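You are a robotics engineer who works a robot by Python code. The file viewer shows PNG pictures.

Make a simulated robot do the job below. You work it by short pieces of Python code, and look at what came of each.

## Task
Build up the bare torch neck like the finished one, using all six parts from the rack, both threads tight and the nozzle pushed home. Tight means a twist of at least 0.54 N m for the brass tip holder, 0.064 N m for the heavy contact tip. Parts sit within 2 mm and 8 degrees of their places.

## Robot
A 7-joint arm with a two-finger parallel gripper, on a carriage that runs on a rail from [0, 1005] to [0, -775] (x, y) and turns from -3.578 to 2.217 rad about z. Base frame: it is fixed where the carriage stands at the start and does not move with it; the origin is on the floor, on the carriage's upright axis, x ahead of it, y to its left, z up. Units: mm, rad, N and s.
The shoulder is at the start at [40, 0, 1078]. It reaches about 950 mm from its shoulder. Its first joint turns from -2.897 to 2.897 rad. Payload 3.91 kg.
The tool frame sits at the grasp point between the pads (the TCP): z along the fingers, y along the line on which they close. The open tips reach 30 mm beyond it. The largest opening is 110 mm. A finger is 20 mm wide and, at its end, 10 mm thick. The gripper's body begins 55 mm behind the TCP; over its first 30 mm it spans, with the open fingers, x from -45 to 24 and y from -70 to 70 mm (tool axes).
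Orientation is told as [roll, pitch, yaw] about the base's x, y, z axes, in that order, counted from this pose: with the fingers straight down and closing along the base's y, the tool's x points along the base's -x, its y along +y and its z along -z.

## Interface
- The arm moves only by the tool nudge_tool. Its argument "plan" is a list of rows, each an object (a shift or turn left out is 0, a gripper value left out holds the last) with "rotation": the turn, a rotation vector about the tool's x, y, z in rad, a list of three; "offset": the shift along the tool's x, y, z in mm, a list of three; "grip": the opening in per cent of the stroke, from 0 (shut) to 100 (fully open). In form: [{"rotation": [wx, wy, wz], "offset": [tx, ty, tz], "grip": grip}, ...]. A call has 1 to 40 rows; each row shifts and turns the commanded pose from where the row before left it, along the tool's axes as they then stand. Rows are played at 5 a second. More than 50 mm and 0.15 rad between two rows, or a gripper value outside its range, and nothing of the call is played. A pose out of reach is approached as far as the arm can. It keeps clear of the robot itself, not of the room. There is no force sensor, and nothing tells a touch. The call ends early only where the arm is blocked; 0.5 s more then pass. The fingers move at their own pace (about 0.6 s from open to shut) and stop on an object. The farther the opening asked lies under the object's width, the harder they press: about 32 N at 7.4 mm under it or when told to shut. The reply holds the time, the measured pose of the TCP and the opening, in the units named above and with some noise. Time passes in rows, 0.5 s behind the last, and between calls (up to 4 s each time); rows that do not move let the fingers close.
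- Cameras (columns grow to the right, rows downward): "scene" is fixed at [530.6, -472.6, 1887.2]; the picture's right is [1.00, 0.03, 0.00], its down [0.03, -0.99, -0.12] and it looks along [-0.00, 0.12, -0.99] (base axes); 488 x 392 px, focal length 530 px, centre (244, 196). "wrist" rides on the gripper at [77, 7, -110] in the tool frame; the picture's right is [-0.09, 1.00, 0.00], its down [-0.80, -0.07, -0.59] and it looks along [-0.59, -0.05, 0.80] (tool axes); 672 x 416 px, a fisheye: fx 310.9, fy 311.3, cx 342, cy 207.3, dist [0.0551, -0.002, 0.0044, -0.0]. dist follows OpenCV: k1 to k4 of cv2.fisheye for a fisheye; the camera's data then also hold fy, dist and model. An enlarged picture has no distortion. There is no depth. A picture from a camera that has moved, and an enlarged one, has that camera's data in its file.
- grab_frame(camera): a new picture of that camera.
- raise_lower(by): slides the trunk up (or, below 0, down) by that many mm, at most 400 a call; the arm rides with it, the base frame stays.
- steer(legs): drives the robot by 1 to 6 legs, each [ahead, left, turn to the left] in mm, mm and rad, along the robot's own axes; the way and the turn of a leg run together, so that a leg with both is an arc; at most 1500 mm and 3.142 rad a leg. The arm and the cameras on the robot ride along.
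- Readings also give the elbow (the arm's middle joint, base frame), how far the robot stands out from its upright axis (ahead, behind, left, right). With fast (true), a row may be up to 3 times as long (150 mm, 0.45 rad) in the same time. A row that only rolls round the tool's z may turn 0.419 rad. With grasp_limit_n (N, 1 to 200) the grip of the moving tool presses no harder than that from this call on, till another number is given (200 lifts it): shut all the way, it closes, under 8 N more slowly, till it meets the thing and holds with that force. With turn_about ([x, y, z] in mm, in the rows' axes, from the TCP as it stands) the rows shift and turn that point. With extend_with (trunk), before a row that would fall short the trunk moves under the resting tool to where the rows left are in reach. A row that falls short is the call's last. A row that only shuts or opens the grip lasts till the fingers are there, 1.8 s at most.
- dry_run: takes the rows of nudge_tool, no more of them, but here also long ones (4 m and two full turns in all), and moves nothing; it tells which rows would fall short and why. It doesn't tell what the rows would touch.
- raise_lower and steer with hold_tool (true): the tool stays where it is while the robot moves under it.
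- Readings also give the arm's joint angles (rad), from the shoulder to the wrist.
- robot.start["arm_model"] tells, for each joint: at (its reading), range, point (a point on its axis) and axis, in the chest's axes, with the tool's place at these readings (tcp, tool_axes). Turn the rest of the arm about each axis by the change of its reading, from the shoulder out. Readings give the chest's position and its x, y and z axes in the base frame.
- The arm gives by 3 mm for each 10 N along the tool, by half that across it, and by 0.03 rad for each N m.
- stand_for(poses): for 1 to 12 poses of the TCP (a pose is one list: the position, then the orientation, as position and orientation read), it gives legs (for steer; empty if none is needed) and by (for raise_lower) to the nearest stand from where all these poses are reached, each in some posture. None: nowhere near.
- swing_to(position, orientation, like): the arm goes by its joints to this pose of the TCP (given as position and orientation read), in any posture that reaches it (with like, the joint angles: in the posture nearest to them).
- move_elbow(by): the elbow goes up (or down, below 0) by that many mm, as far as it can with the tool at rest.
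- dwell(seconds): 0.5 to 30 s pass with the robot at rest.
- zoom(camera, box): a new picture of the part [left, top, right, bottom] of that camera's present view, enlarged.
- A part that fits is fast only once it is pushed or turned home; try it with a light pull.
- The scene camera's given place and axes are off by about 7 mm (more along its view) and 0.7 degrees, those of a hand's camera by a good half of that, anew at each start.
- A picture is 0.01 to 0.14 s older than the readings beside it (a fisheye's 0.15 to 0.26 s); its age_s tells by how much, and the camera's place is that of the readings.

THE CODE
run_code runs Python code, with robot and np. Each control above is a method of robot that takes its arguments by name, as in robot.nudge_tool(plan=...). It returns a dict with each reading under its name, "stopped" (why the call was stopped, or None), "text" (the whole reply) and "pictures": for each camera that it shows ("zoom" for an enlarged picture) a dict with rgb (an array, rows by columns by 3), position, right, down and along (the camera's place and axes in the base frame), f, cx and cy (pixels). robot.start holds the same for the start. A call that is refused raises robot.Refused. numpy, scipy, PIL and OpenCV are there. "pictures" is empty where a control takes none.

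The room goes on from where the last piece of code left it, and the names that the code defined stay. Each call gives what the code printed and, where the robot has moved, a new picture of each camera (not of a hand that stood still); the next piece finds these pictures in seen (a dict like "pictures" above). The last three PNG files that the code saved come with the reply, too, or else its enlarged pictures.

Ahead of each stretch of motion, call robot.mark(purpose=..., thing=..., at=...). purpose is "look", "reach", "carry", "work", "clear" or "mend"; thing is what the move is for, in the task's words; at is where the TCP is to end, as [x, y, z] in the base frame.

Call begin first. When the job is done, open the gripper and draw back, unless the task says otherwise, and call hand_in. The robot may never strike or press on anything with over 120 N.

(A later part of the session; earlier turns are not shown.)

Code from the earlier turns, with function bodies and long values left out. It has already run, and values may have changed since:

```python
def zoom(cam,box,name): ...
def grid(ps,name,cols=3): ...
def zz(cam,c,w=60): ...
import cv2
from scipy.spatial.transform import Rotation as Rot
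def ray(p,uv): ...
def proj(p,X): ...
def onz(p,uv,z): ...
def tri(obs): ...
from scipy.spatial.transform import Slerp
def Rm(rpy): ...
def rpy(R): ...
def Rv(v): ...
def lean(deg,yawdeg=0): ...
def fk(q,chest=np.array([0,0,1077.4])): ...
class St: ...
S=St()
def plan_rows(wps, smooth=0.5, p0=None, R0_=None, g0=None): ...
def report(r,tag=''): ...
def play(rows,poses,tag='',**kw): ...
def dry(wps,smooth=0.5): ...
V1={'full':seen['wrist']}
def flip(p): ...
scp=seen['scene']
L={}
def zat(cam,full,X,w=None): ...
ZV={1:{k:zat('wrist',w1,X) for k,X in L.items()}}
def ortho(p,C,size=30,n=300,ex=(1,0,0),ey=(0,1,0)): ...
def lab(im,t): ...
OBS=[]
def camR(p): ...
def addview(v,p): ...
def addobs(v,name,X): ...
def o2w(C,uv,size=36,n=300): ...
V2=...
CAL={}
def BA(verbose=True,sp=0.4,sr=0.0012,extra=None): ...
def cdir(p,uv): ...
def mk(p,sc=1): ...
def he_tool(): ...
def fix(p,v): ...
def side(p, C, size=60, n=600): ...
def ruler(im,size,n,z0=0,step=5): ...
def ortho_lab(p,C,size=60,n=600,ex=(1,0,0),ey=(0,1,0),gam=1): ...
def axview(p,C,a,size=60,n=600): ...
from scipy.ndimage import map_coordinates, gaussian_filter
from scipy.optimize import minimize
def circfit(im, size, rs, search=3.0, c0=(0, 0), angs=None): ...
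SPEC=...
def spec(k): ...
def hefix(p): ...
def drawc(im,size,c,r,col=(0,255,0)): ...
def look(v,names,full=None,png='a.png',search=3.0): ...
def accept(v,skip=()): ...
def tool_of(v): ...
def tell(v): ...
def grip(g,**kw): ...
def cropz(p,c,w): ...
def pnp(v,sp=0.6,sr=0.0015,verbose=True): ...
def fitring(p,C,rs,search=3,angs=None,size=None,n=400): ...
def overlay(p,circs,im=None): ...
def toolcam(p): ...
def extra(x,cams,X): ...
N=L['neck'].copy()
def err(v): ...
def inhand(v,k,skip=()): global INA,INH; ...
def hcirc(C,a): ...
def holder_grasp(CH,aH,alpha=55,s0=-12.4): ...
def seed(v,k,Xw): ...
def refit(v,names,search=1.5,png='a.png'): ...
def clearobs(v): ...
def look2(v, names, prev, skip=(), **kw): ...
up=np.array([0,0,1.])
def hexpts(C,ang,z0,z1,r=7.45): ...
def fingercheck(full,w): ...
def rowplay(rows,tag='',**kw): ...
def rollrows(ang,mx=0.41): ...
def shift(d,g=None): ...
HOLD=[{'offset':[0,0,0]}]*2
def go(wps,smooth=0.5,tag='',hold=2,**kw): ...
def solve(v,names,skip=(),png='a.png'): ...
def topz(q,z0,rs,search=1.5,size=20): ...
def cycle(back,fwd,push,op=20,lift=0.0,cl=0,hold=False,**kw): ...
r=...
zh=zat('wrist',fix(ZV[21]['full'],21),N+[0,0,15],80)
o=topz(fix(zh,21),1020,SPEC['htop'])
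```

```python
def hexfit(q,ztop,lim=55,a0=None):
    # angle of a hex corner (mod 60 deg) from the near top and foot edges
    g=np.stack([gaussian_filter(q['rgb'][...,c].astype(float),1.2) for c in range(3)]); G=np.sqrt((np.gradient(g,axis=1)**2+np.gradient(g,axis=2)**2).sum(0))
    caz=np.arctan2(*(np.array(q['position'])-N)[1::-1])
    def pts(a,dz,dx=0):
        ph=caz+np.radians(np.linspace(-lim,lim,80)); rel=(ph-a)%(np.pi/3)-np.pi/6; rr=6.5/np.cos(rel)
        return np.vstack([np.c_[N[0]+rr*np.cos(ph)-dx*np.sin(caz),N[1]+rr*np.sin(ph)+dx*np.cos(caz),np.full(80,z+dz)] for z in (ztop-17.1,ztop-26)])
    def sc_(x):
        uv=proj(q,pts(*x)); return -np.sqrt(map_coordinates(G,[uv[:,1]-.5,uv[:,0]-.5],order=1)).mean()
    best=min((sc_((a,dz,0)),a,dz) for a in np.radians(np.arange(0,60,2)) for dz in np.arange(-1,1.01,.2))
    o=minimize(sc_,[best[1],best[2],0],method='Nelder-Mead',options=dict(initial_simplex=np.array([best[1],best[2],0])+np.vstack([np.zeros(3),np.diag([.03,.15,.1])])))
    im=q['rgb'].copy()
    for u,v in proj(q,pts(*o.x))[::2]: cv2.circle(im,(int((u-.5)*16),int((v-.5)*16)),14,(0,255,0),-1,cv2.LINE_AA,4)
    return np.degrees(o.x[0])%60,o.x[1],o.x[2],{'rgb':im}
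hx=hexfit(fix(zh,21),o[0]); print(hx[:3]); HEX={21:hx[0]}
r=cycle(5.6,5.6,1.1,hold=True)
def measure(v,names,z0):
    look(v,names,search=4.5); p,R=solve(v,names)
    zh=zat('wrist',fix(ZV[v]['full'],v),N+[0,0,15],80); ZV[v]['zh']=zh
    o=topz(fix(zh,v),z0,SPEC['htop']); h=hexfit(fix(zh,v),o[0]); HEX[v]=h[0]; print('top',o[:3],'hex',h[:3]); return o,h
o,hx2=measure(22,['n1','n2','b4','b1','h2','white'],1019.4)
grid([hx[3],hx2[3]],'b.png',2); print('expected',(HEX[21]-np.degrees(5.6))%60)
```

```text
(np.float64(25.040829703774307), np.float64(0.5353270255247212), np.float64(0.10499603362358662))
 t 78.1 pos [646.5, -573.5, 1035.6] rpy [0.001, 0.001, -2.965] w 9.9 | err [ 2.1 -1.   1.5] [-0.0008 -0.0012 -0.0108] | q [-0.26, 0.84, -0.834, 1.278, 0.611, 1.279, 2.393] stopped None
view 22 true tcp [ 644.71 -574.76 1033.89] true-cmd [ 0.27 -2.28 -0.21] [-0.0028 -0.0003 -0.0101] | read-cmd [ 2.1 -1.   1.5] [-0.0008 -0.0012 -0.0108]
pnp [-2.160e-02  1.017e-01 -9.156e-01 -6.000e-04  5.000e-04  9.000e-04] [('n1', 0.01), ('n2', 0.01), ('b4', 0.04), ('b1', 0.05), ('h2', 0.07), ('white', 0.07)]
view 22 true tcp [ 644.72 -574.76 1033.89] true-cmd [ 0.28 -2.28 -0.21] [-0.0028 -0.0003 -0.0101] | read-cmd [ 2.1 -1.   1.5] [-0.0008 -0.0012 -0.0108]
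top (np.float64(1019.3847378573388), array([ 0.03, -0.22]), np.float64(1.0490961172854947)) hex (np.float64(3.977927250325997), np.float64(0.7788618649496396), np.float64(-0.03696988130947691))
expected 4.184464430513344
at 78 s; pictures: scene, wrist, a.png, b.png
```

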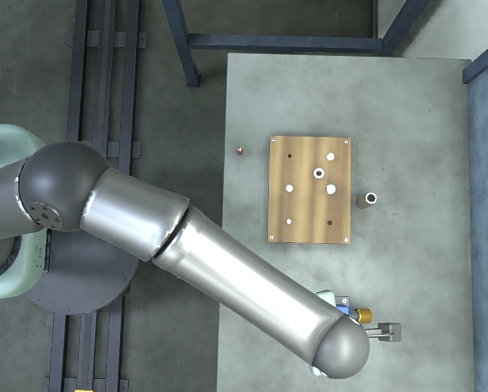

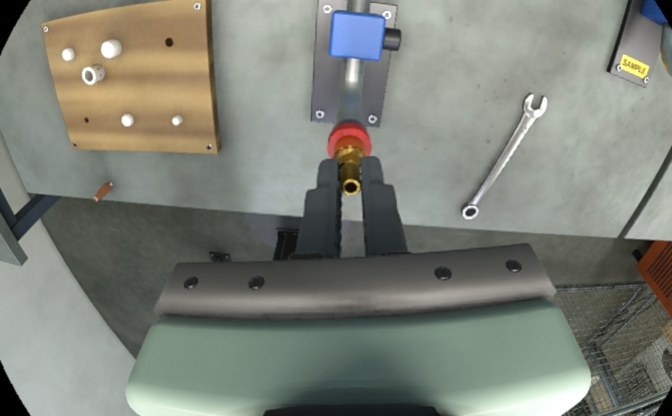

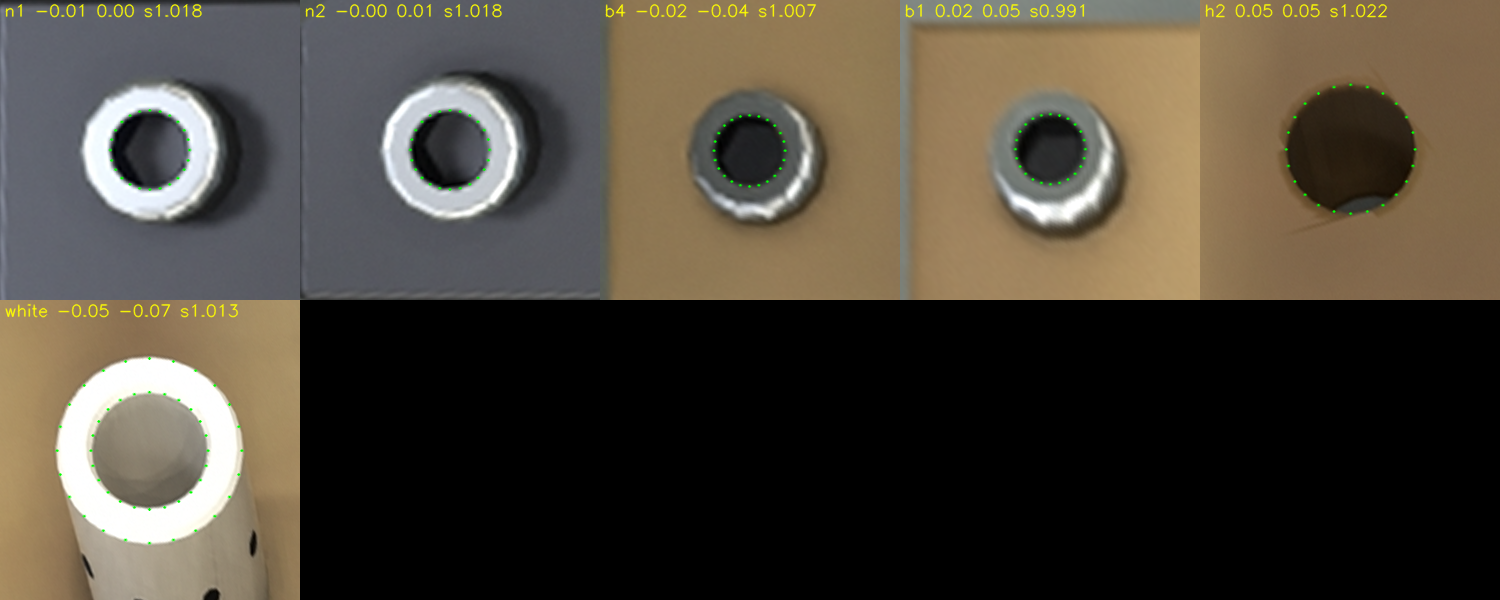

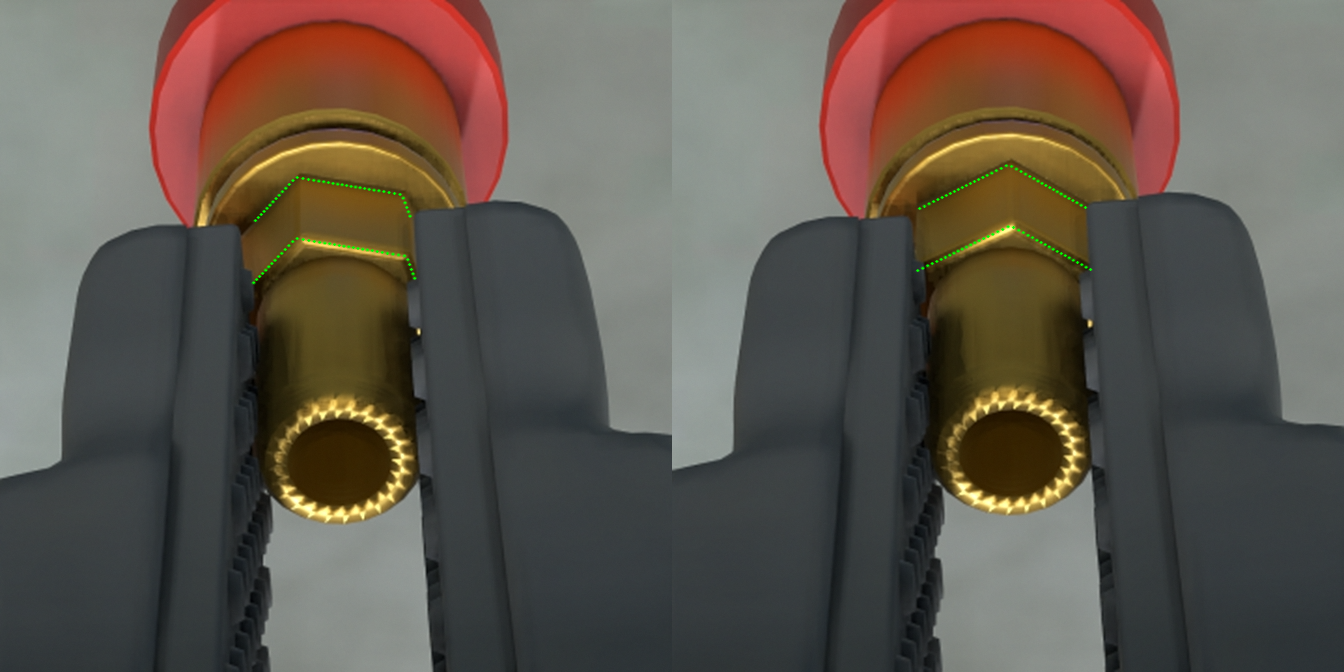

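```python
r=cycle(5.6,3.6,0.8,hold=True)
o,hx2=measure(23,['n1','n2','h2','b3','white','nozzle'],1018.7)
grid([hx2[3],o[3]],'b.png',2); print('expected',(HEX[22]-np.degrees(3.6))%60)
```

```text
t 85.1 pos [646.3, -573.0, 1035.1] rpy [-0.004, 0.004, -0.961] w 9.8 | err [ 1.9 -0.5  1.8] [ 0.001   0.0056 -0.0068] | q [-0.038, 0.731, -0.407, 1.271, 0.284, 1.203, 0.581] stopped None
view 23 true tcp [ 644.73 -574.58 1033.31] true-cmd [ 0.29 -2.1   0.01] [-0.0006  0.0048 -0.004 ] | read-cmd [ 1.9 -0.5  1.8] [ 0.001   0.0056 -0.0068]
pnp [ 0.647   0.4198  0.4376 -0.0013 -0.001   0.0021] [('n1', 0.02), ('n2', 0.01), ('b3', 0.0)]
view 23 true tcp [ 644.73 -574.59 1033.31] true-cmd [ 0.29 -2.11  0.01] [-0.0006  0.0048 -0.0039] | read-cmd [ 1.9 -0.5  1.8] [ 0.001   0.0056 -0.0068]
top (np.float64(1018.5237630644498), array([-0.25, -0.16]), np.float64(1.0201903651802147)) hex (np.float64(34.26750086187343), np.float64(1.1969378660704384), np.float64(-0.04494526351736058))
expected 37.71312100322962
at 85 s; pictures: scene, wrist, a.png, b.png
```

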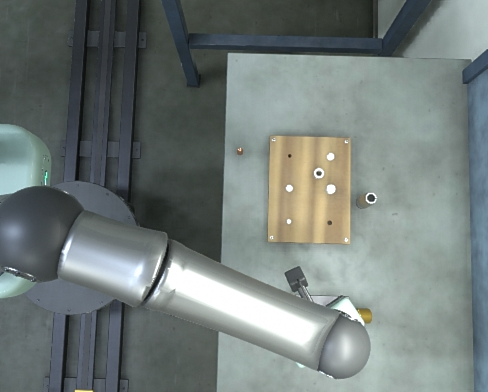

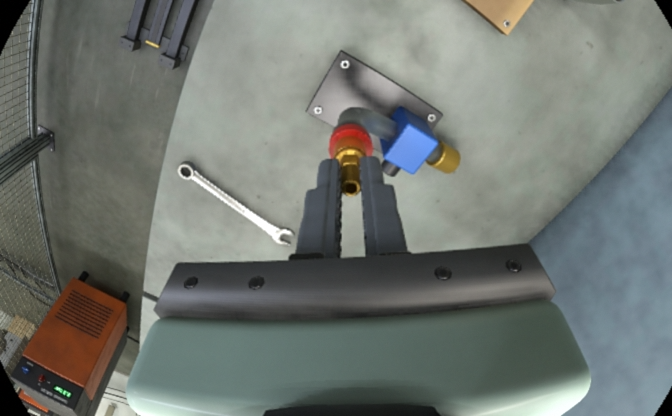

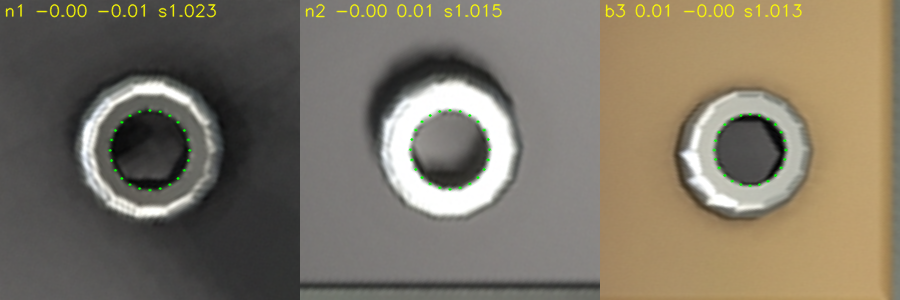

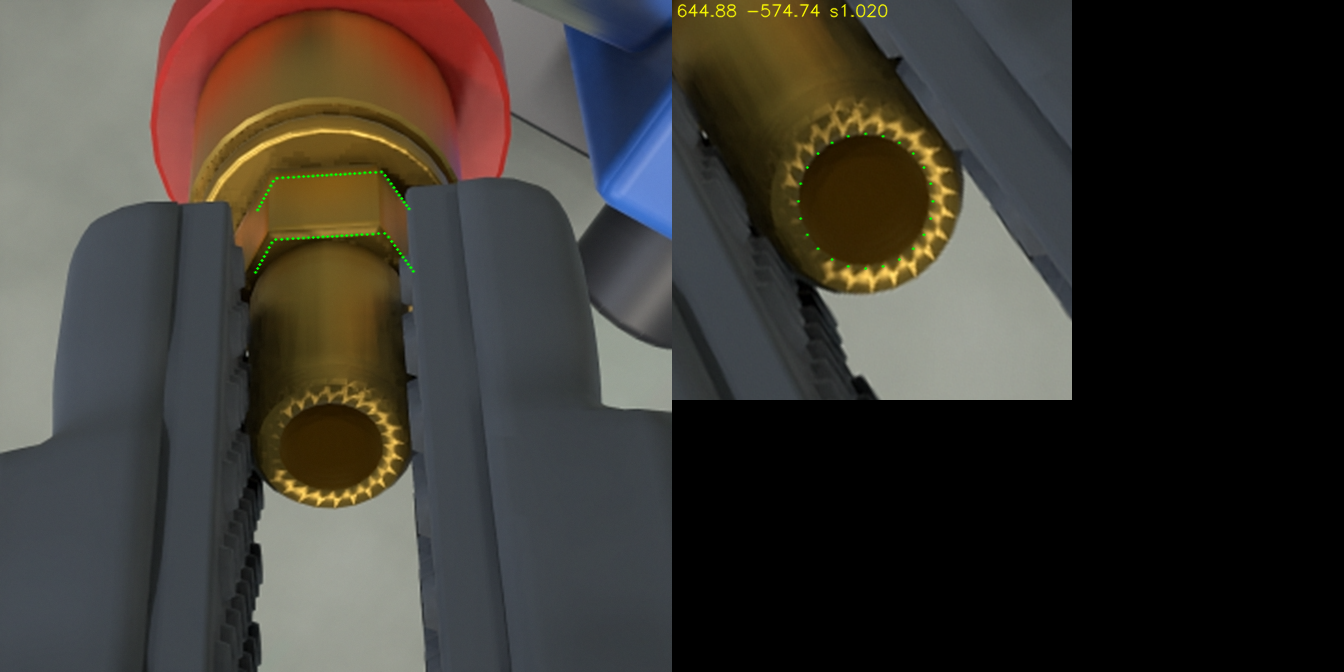

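```python
r=rowplay([{'rotation':[0,0,x]} for x in (0.125,0.125,0.125,0.125)]+HOLD)
o,hx2=measure(24,['n1','n2','n3'],1018.5)
grid([hx2[3],o[3]],'b.png',2); print('expected if free',(HEX[23]-np.degrees(0.5))%60)
```

```text
t 86.9 pos [646.1, -572.5, 1033.8] rpy [-0.001, 0.001, -1.461] w 9.8 | err [ 1.7 -0.   0.5] [ 0.0009  0.0011 -0.0068] | q [-0.093, 0.747, -0.506, 1.276, 0.361, 1.21, 1.035] stopped None
view 24 true tcp [ 644.85 -574.51 1033.44] true-cmd [ 0.4  -2.03  0.14] [ 0.002   0.0003 -0.007 ] | read-cmd [ 1.7 -0.   0.5] [ 0.0009  0.0011 -0.0068]
pnp [-4.9640e-01 -5.4760e-01 -1.0065e+00 -9.0000e-04  7.0000e-04 -1.8000e-03] [('n1', 0.02), ('n2', 0.02), ('n3', 0.02)]
view 24 true tcp [ 644.85 -574.51 1033.44] true-cmd [ 0.4  -2.03  0.14] [ 0.0021  0.0003 -0.007 ] | read-cmd [ 1.7 -0.   0.5] [ 0.0009  0.0011 -0.0068]
top (np.float64(1019.0209088052686), array([-0.2 , -0.01]), np.float64(1.0186180890245295)) hex (np.float64(33.141695487754625), np.float64(1.096646035460038), np.float64(-0.05057547473425302))
expected if free 5.619611105332268
at 87 s; pictures: scene, wrist, a.png, b.png
```

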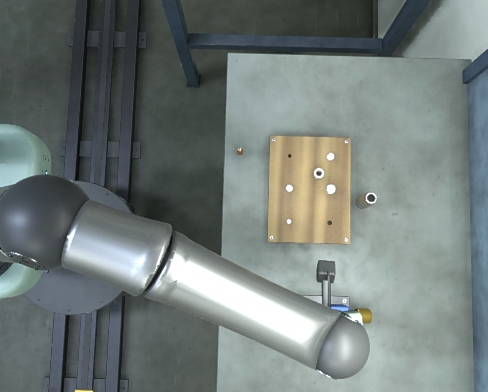

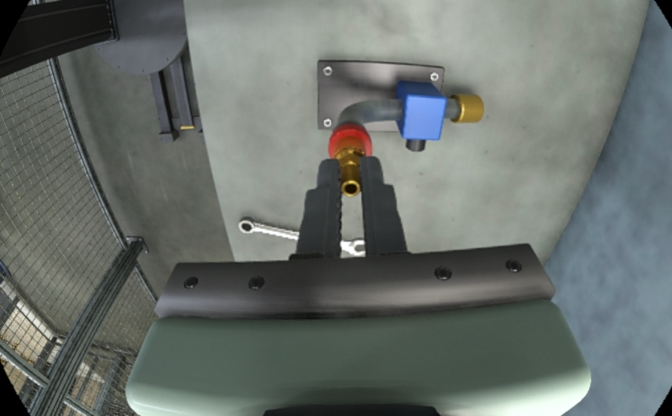

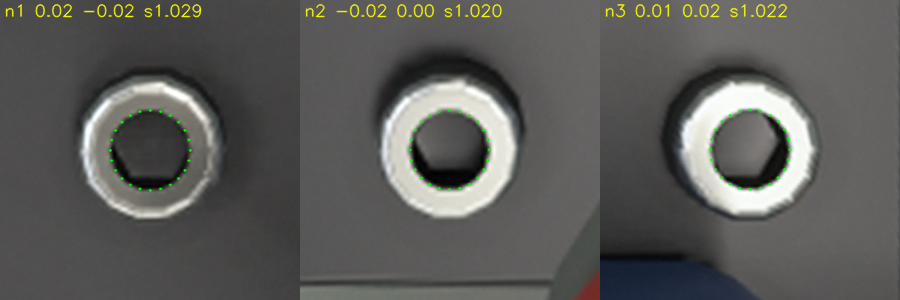

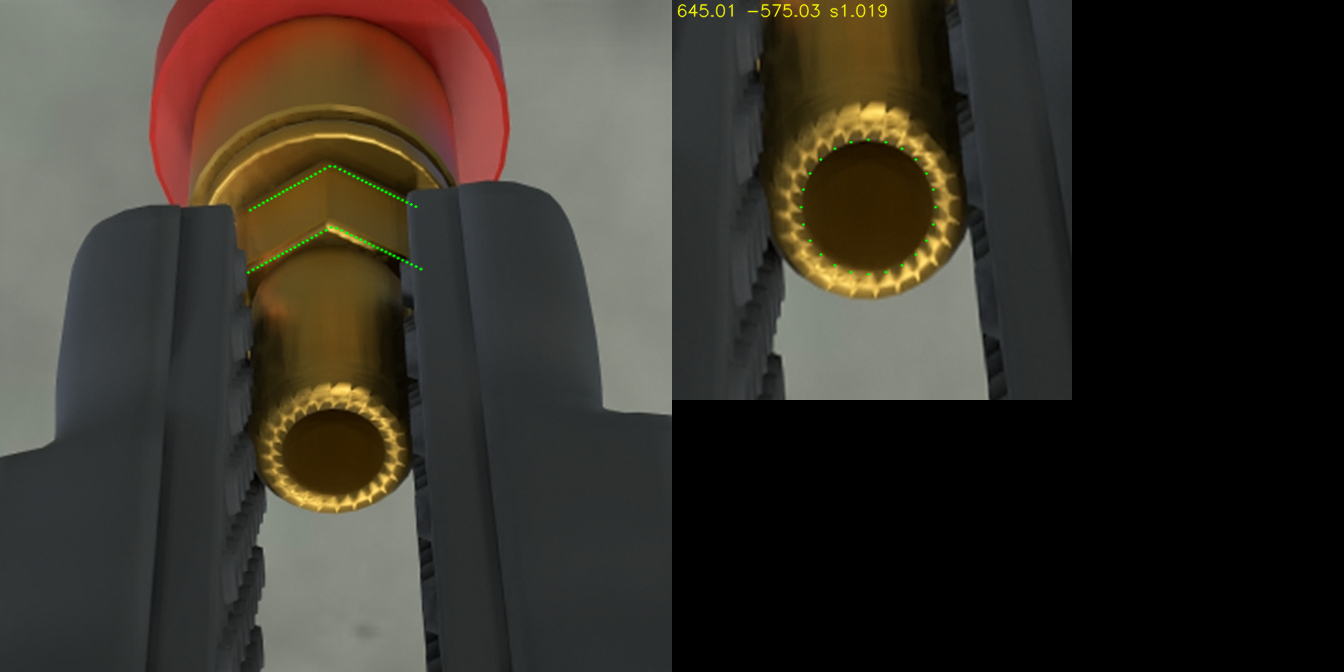

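```python
q1=fix(V1['wrench'],1); q2r=fix(V2['wr_ring'],2); q2o=fix(V2['wr_open'],2); q2w=fix(V2['wrench'],2)
f24=fix(ZV[24]['full'],24)
q3r=fix(zat('wrist',f24,[521,-741,857],60),24); q3o=fix(zat('wrist',f24,[665,-775,854],60),24)
Cr=np.array([521.,-741,857.5]); Co=np.array([665.,-775,854])
grid([ortho_lab(q,Cr,40,480) for q in(q2r,q1,q3r)]+[ortho_lab(q,Co,40,480) for q in(q2o,q1,q3o)],'a.png',3)
```

```text
at 87 s; pictures: a.png
```

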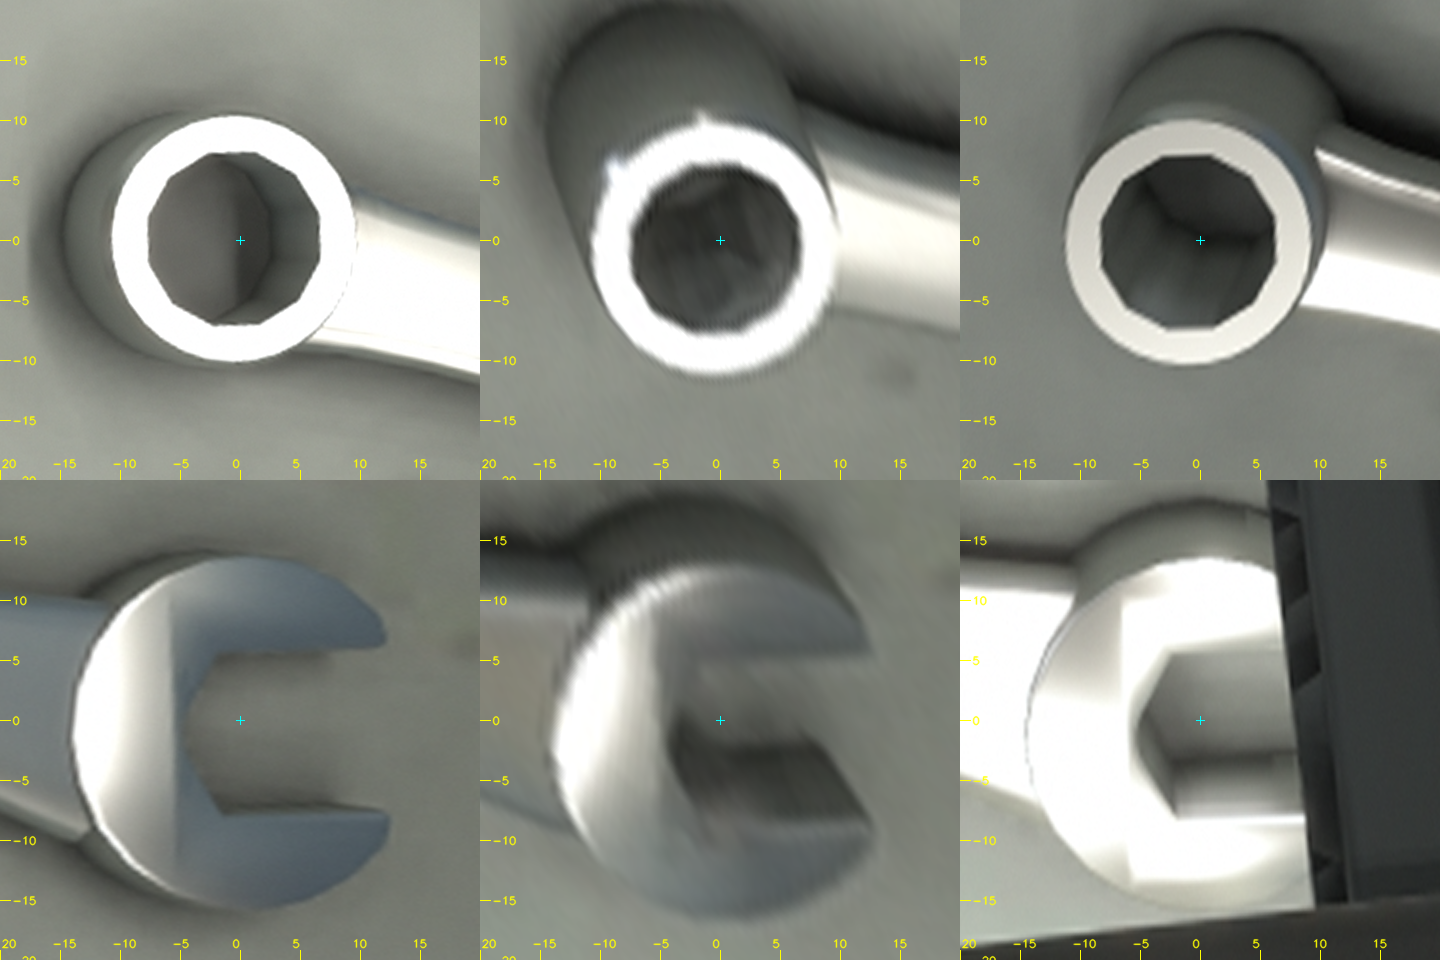

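```python
SPR=np.array([520.4,-740.9]); saz=np.radians(-13.6); su=np.array([np.cos(saz),np.sin(saz)])
Gp=SPR+84*su; Rs=lean(0,-193.6)
pre=np.array([Gp[0]-0.5,Gp[1]+2,905.])
Rm1=lean(0,-105); Rm2=lean(0,-185)
wp=[dict(p=S.p+[0,0,32],v=110),dict(p=S.p+[-10,-55,36],R=Rm1),dict(p=pre+[0,5,35],R=Rm2,g=27),dict(p=pre,R=Rs,v=80)]
r=dry(wp+[dict(p=pre-[0,0,26])])
if 'every row' in r['text']:
    robot.mark(purpose='clear',thing='brass tip holder',at=[645.2,-574.7,1065.0])
    grip(24)
    robot.mark(purpose='reach',thing='spanner',at=[float(Gp[0]),float(Gp[1]),879.5])
    r=go(wp,0.6)
    look(25,['n1','n2','n4','b4','b3'],search=4)
```

```text
20 every row is in reach
grip t 87.6 pos [645.9, -573.4, 1033.2] rpy [-0.001, -0.007, -1.462] w 26.1 | err [ 1.5 -0.9 -0.1] [-0.0071  0.0002 -0.0078] | q [-0.099, 0.747, -0.51, 1.279, 0.354, 1.203, 1.04] stopped None
 t 92.1 pos [602.4, -760.4, 906.0] rpy [0.0, -0.003, 2.904] w 29.9 | err [ 0.9 -1.7  1. ] [ 0.0007  0.0029 -0.0002] | q [0.077, 1.068, -0.806, 1.253, 0.771, 1.133, 2.443] stopped None
at 92 s; pictures: scene, wrist, a.png
```

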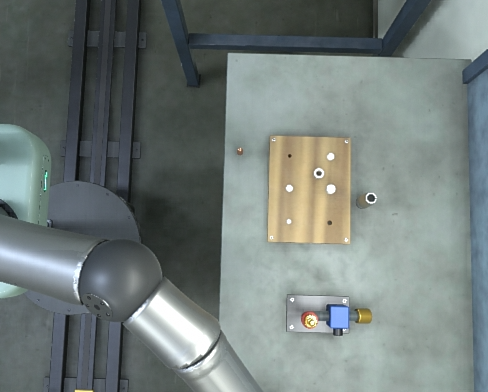

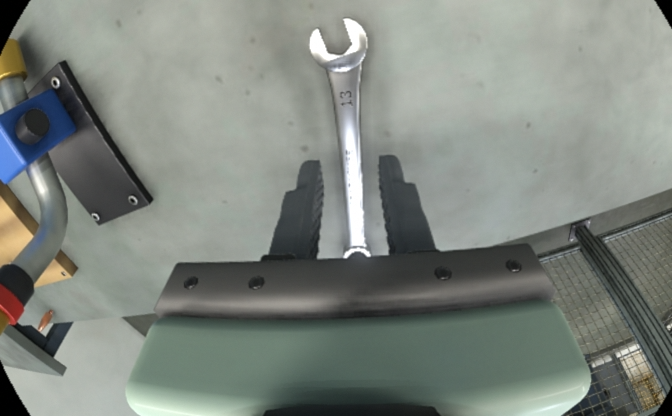

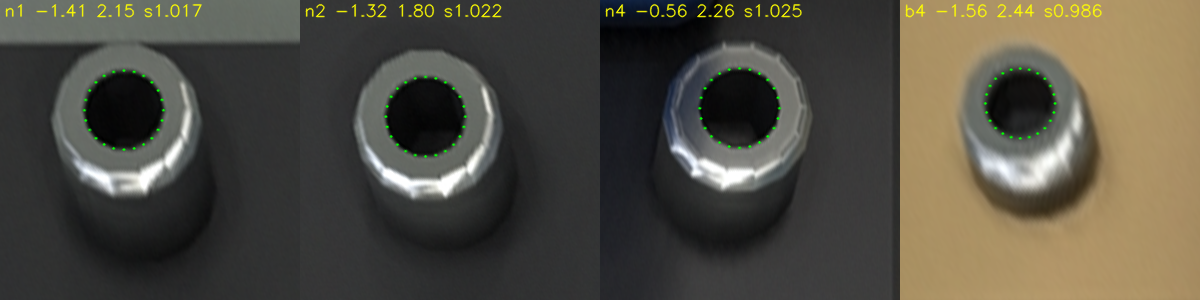

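```python
p,R=solve(25,['n1','n2','n4','b4','tip'])
f25=fix(ZV[25]['full'],25)
zo=fix(zat('wrist',f25,[665,-775,854.5],90),25); zk=fix(zat('wrist',f25,[*Gp,854],110),25)
ex=np.array([*su,0]); ey=np.array([-su[1],su[0],0])
grid([ortho_lab(zo,[665,-775,854.5],40,672),ortho_lab(zk,[*Gp,854.3],60,672,ex,ey),ortho_lab(q2o,[665,-775,854.5],40,672),ortho_lab(q1,[*Gp,854.3],60,672,ex,ey)],'b.png',2)
```

```text
view 25 true tcp [ 600.91 -761.21  903.71] true-cmd [-0.63 -2.56 -1.29] [-0.      0.0041 -0.0024] | read-cmd [ 0.9 -1.7  1. ] [ 0.0007  0.0029 -0.0002]
pnp [ 1.4042e+00 -6.8570e-01 -1.4781e+00  8.0000e-04  3.3000e-03 -4.0000e-04] [('n1', 0.05), ('n2', 0.03), ('n4', 0.01), ('b4', 0.01), ('tip', 0.02)]
view 25 true tcp [ 600.95 -761.21  903.66] true-cmd [-0.6  -2.55 -1.34] [ 0.0002  0.0041 -0.0022] | read-cmd [ 0.9 -1.7  1. ] [ 0.0007  0.0029 -0.0002]
at 92 s; pictures: a.png, b.png
```

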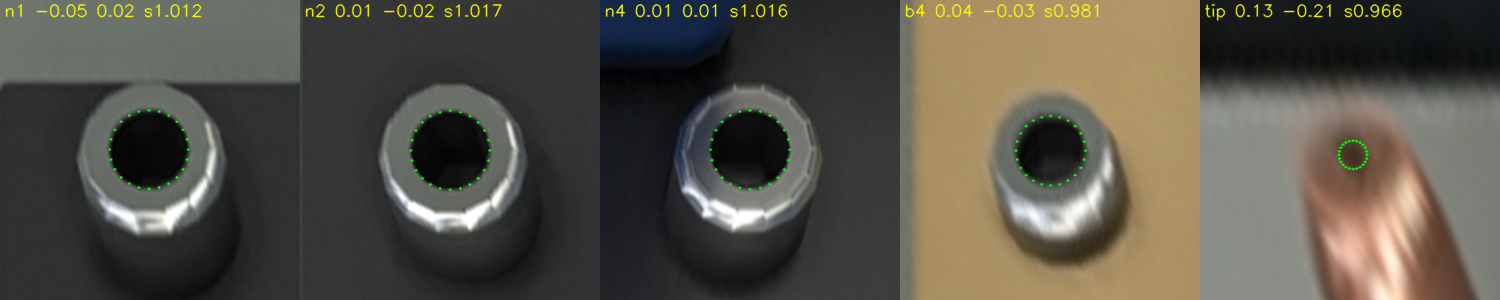

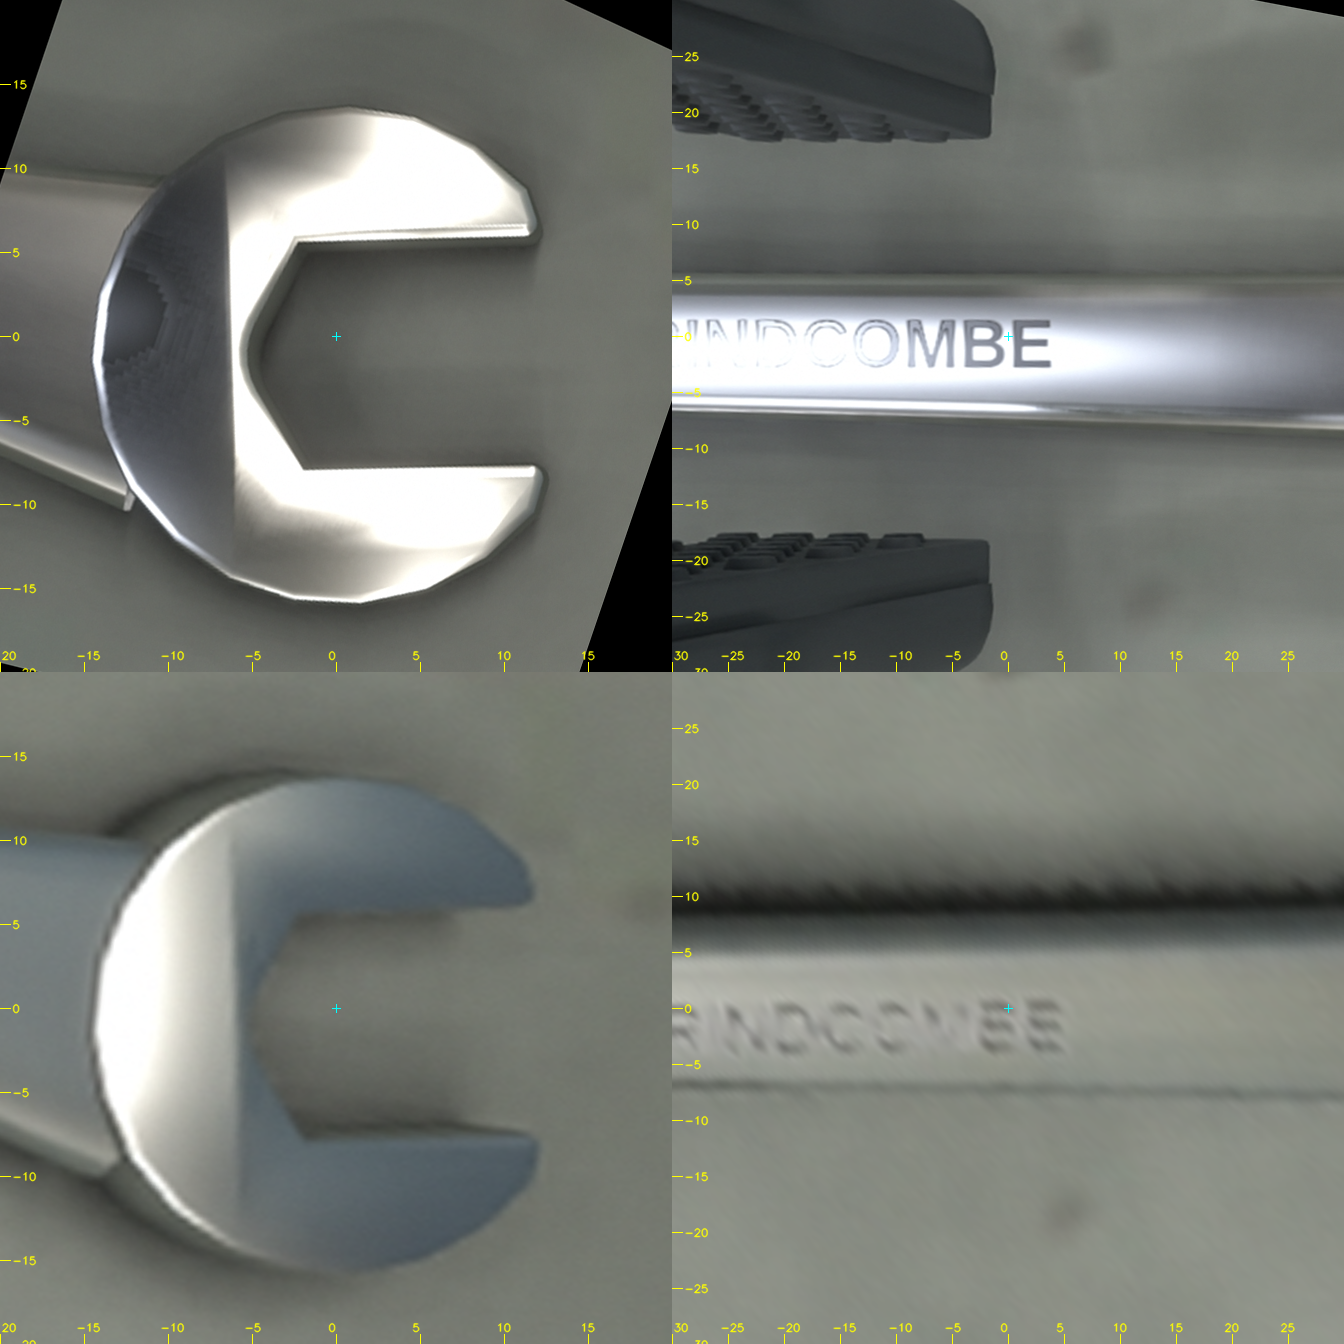

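```python
JAW=np.array([668.0,-776.03,854.5]); JAZ=np.radians(1.0)
e,dR=err(25); tgs=np.array([*Gp,879.6])-0.7*ey; Rs=lean(0,-194.3)
b=tgs-e; print(b-S.p)
r=go([dict(p=b+[0,0,12],R=Rs,v=60),dict(p=b,v=35)],0.4,hold=0)
if r['position'][2]-S.p[2]<3.0:
    rowplay([{'grip':0}]+HOLD[:1])
    look2(26,['n1','n2','n4','b4','tip'],25,search=3)
    p,R=solve(26,['n1','n2','n4','b4','tip'])
    f=fix(ZV[26]['full'],26); zo=fix(zat('wrist',f,[665,-775,854.5],90),26); zk=fix(zat('wrist',f,[*Gp,854],90),26)
    grid([ortho_lab(zo,[665,-775,854.5],40,672),mk(zk)],'b.png',2)
```

```text
[  0.93205398  -0.12556824 -24.06187692]
 t 93.3 pos [602.5, -760.0, 882.4] rpy [0.003, -0.003, 2.888] w 29.9 | err [ 0.  -1.2  1.5] [-0.0022  0.0037 -0.004 ] | q [0.084, 1.1, -0.791, 1.258, 0.789, 1.098, 2.45] stopped None
 t 94.1 pos [602.5, -759.9, 882.2] rpy [0.003, -0.003, 2.888] w 13.2 | err [ 0.  -1.1  1.3] [-0.0022  0.0037 -0.004 ] | q [0.084, 1.1, -0.791, 1.258, 0.789, 1.098, 2.45] stopped None
view 26 true tcp [ 602.72 -760.64  880.02] true-cmd [ 0.24 -1.86 -0.92] [-0.0006  0.0077  0.0039] | read-cmd [ 0.  -1.1  1.3] [-0.0022  0.0037 -0.004 ]
pnp [ 2.515e+00 -7.765e-01  1.258e-01 -1.700e-03  5.400e-03  6.800e-03] [('n1', 0.1), ('n2', 0.3), ('n4', 0.1), ('b4', 0.98), ('tip', 0.84)]
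view 26 true tcp [ 602.71 -760.63  880.03] true-cmd [ 0.23 -1.85 -0.91] [-0.0007  0.0077  0.0038] | read-cmd [ 0.  -1.1  1.3] [-0.0022  0.0037 -0.004 ]
at 94 s; pictures: scene, wrist, a.png, b.png
```

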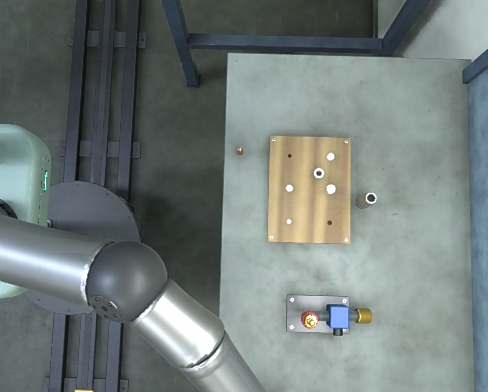

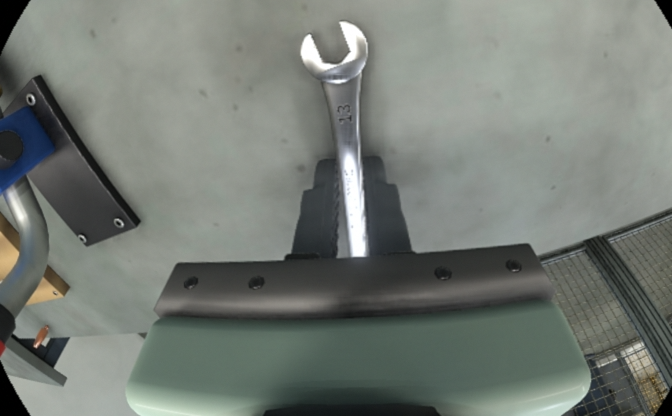

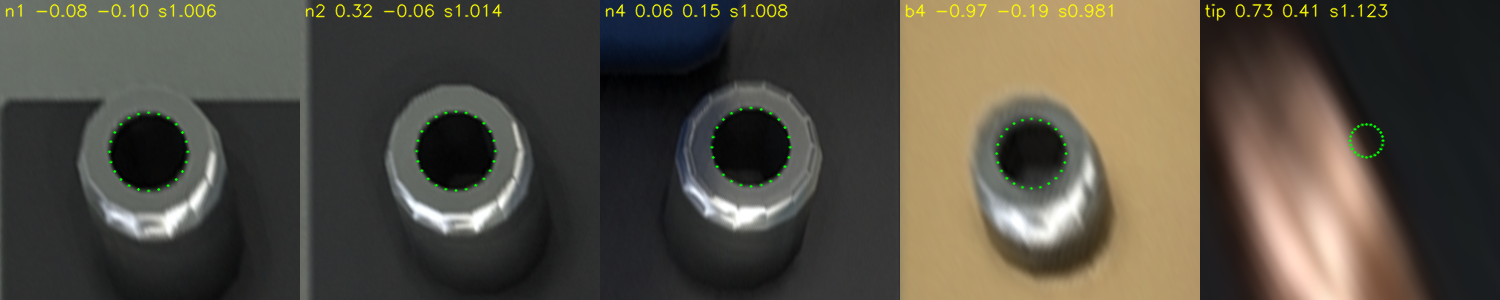

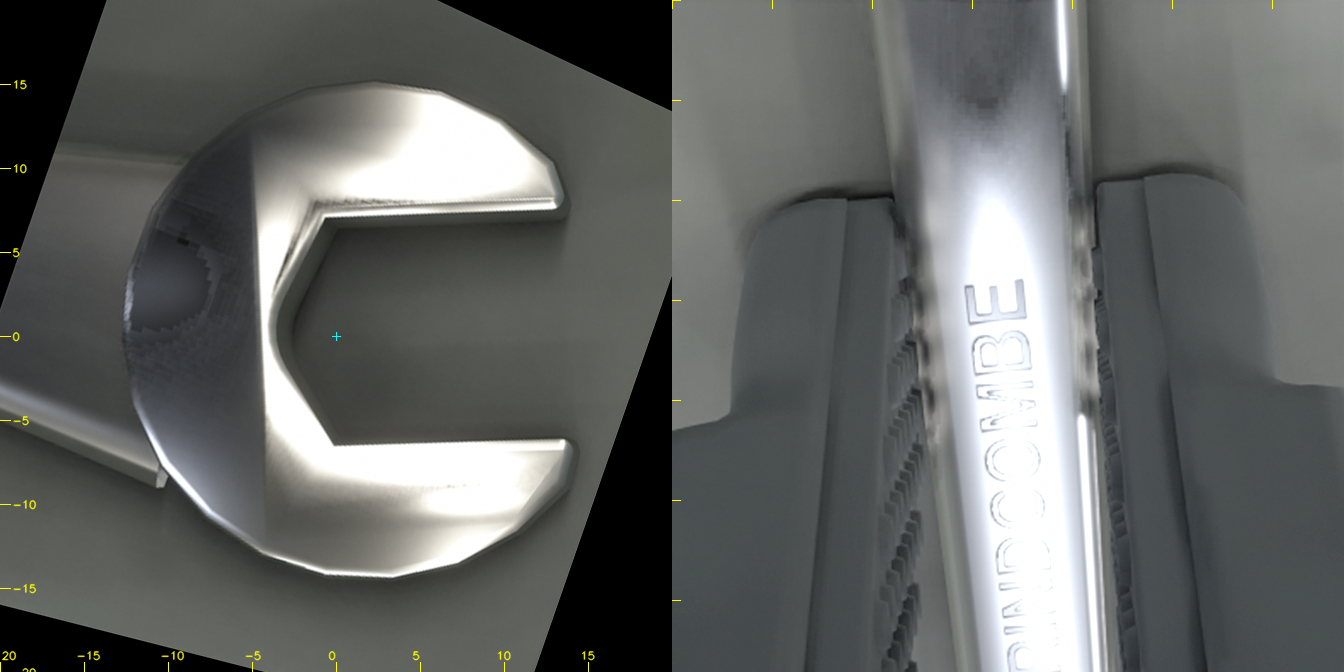

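```python
def o2wp(C,uv,size,n): return o2w(C,uv,size,n)
JR=[]
for uv in [(322,217),(558,209),(335,445),(565,438)]:
    Xw=o2w([665,-775,854.5],uv,40,672); d=camR(zo).T@(Xw-zo['position']); JR.append(d/np.linalg.norm(d))
OBS[:]=[o for o in OBS if not(o[0]==26 and o[1]=='tip')]
p,R=pnp(26,sp=2,sr=0.004)
def jaw_from(v,rays,z):
    o,Rc=CAL['cams'][v]; P=np.array([o+(Rc@d)*(z-o[2])/(Rc@d)[2] for d in rays])
    u=(P[1]-P[0])+(P[3]-P[2]); u/=np.linalg.norm(u); nrm=np.cross(up,u)
    return (P[0]+P[2])/2+5.15*u,u,abs((P[0]+P[1]-P[2]-P[3])@nrm)/2
J,u,gap=jaw_from(26,JR,854.5); print(J,np.degrees(np.arctan2(u[1],u[0])),gap)
Jt=R.T@(J-p); Ut=R.T@u; Nt=R.T@up; print(Jt,Ut,Nt)
phi=np.radians(93.4); uW=np.array([np.cos(phi),np.sin(phi),0])
Rw=np.stack([uW,np.cross(up,uW),up],1)@np.stack([Ut,np.cross(Nt,Ut),Nt],1).T
HEXC=np.array([N[0]-0.15,N[1]-0.1,999.9])   # jaw's top face when on the hex
eng=HEXC-Rw@Jt; print(eng,rpy(Rw))
dR0=Rv([0,0.003,-0.002]); Rc_=dR0.T@Rw; e0=np.array([0.2,-2.2,-0.4])
preE=eng-22*uW-e0
Rm_=Slerp([0,1],Rot.from_matrix([S.R,Rc_]))([0.03,0.9]).as_matrix()
wp=[dict(p=S.p+[0,0,50],R=Rm_[0],v=120),dict(p=preE-35*uW+[0,0,5],R=Rm_[1]),dict(p=preE-12*uW,R=Rc_,v=90),dict(p=preE,v=40)]
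rows,poses=plan_rows(wp,0.6); print([int(np.linalg.norm((pp+RR@Jt-N)[:2])) for pp,RR,_ in poses])
r=dry(wp+[dict(p=preE+22*uW)])
```

```text
pnp [ 3.4490e-01 -1.4627e+00  5.0310e-01 -1.5000e-03  1.3000e-03 -6.0000e-04] [('n1', 0.01), ('n2', 0.02), ('n4', 0.01), ('b4', 0.0)]
view 26 true tcp [ 601.21 -760.67  880.06] true-cmd [-1.26 -1.9  -0.88] [-0.0004  0.0035 -0.0035] | read-cmd [ 0.  -1.1  1.3] [-0.0022  0.0037 -0.004 ]
[ 668.19687537 -775.06924109  854.5       ] 1.4425861544421714 13.643881566434372
[68.53748368 -2.86822386 25.33273352] [ 0.96152445 -0.2746967  -0.00352902] [-0.00330592  0.00127511 -0.99999372]
[ 632.94256345 -642.21655839 1025.46281155] [ 1.27511396e-03 -3.30593088e-03 -1.78973383e+00]
[199, 199, 197, 191, 179, 165, 151, 137, 124, 110, 98, 85, 74, 62, 47, 32, 23, 20, 19]
19 every row is in reach
at 94 s; pictures: scene, wrist
```

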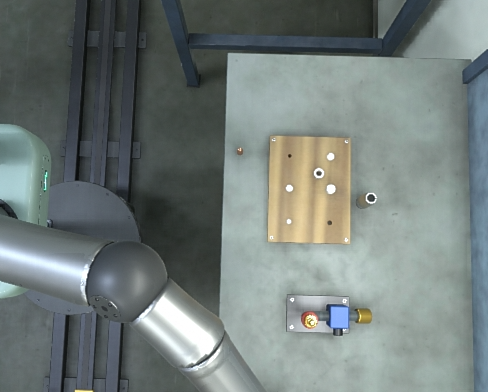

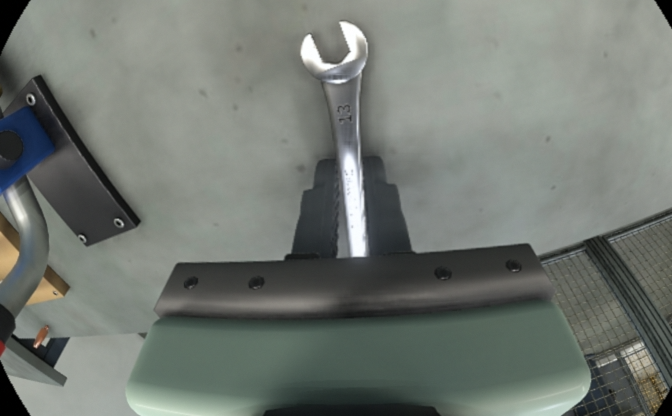

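```python
SPAN_PICK=(S.p.copy(),S.R.copy())
for w_ in wp[1:]: w_['p']=w_['p']+[0,0,0.4]
robot.mark(purpose='carry',thing='spanner',at=[float(x) for x in eng])
r=go(wp,0.6)
look(27,['n1','n2','n3','n4'],search=4)
f=hefix(ZV[27]['full']); zj=zat('wrist',f,N-12*uW+[0,0,10],130); grid([mk(zj)],'b.png',1)
```

```text
t 98.4 pos [635.3, -663.3, 1026.1] rpy [0.002, -0.007, -1.792] w 13.2 | err [ 1.3 -1.3 -0.2] [-0.0038  0.0031 -0.0043] | q [0.021, 0.805, -0.579, 1.223, 0.426, 1.225, 1.196] stopped None
at 98 s; pictures: scene, wrist, a.png, b.png
```

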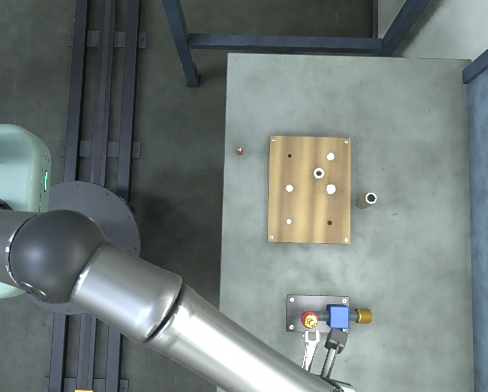

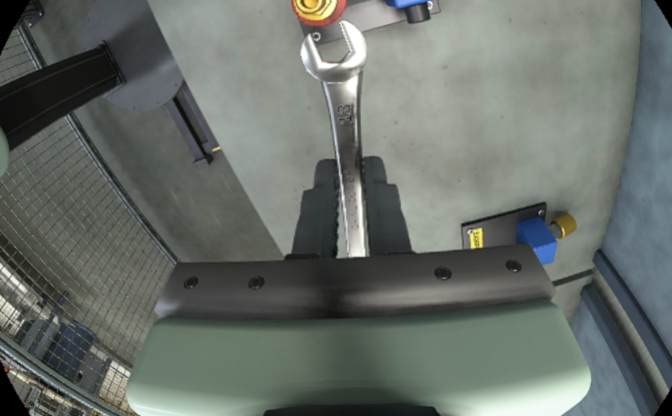

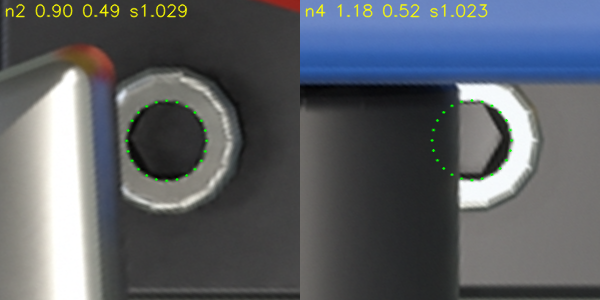

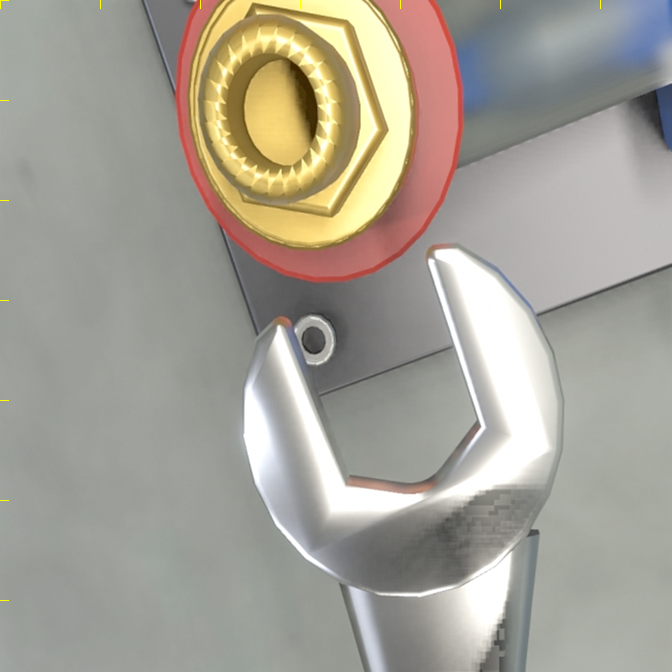

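```python
L['htop']=np.array([N[0]-0.1,N[1]-0.1,1018.6]); SPEC['htop']=[(3.15,0),(5.5,0)]
accept(27); p,R=pnp(27,sp=1.0,sr=0.002)
Jw=p+R@Jt; Uw=R@Ut; print('jaw',Jw,np.degrees(np.arctan2(Uw[1],Uw[0])),'rel',(Jw-N)@uW,(Jw-N)@np.cross(up,uW))
vW=np.cross(up,uW); Cj=np.array([N[0],N[1],1000.8])-12*uW
def draw_hexjaw(im,C,size,ex,ey,hexang,J,U,Nc):
    im=im['rgb']; n=im.shape[0]
    def px(X): return (int(((n-1)/2+(X-C)@ex*n/size)*16),int(((n-1)/2-(X-C)@ey*n/size)*16))
    for k in range(6):
        a=np.radians(hexang+60*k); cv2.circle(im,px(Nc+7.5*np.array([np.cos(a),np.sin(a),0])),28,(0,0,255),-1,cv2.LINE_AA,4)
    V=np.cross(up,U)
    for sx in(-5.15,8.6):
        for sy in(-6.82,6.82): cv2.circle(im,px(J+sx*U+sy*V),28,(255,0,0),-1,cv2.LINE_AA,4)
    return {'rgb':im}
zsS=fix(zat('scene',fix(scp,'S'),Cj,40),'S')
grid([draw_hexjaw(ortho_lab(q,Cj,56,840,-vW,uW),Cj,56,-vW,uW,33.4,Jw,Uw,N) for q in(fix(zj,27),zsS)],'a.png',2)
```

```text
pnp [-7.194e-01 -4.314e-01 -6.930e-01 -4.000e-04  9.000e-04 -3.000e-04] [('n2', 0.01), ('n4', 0.02)]
view 27 true tcp [ 633.81 -664.57 1025.39] true-cmd [-0.24 -2.59 -0.87] [-0.0021  0.0019 -0.0048] | read-cmd [ 1.3 -1.3 -0.2] [-0.0038  0.0031 -0.0043]
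jaw [ 646.12574496 -597.21924752  999.69899826] 93.239398273332 rel -22.553625176982436 0.40444344870639165
at 98 s; pictures: a.png
```

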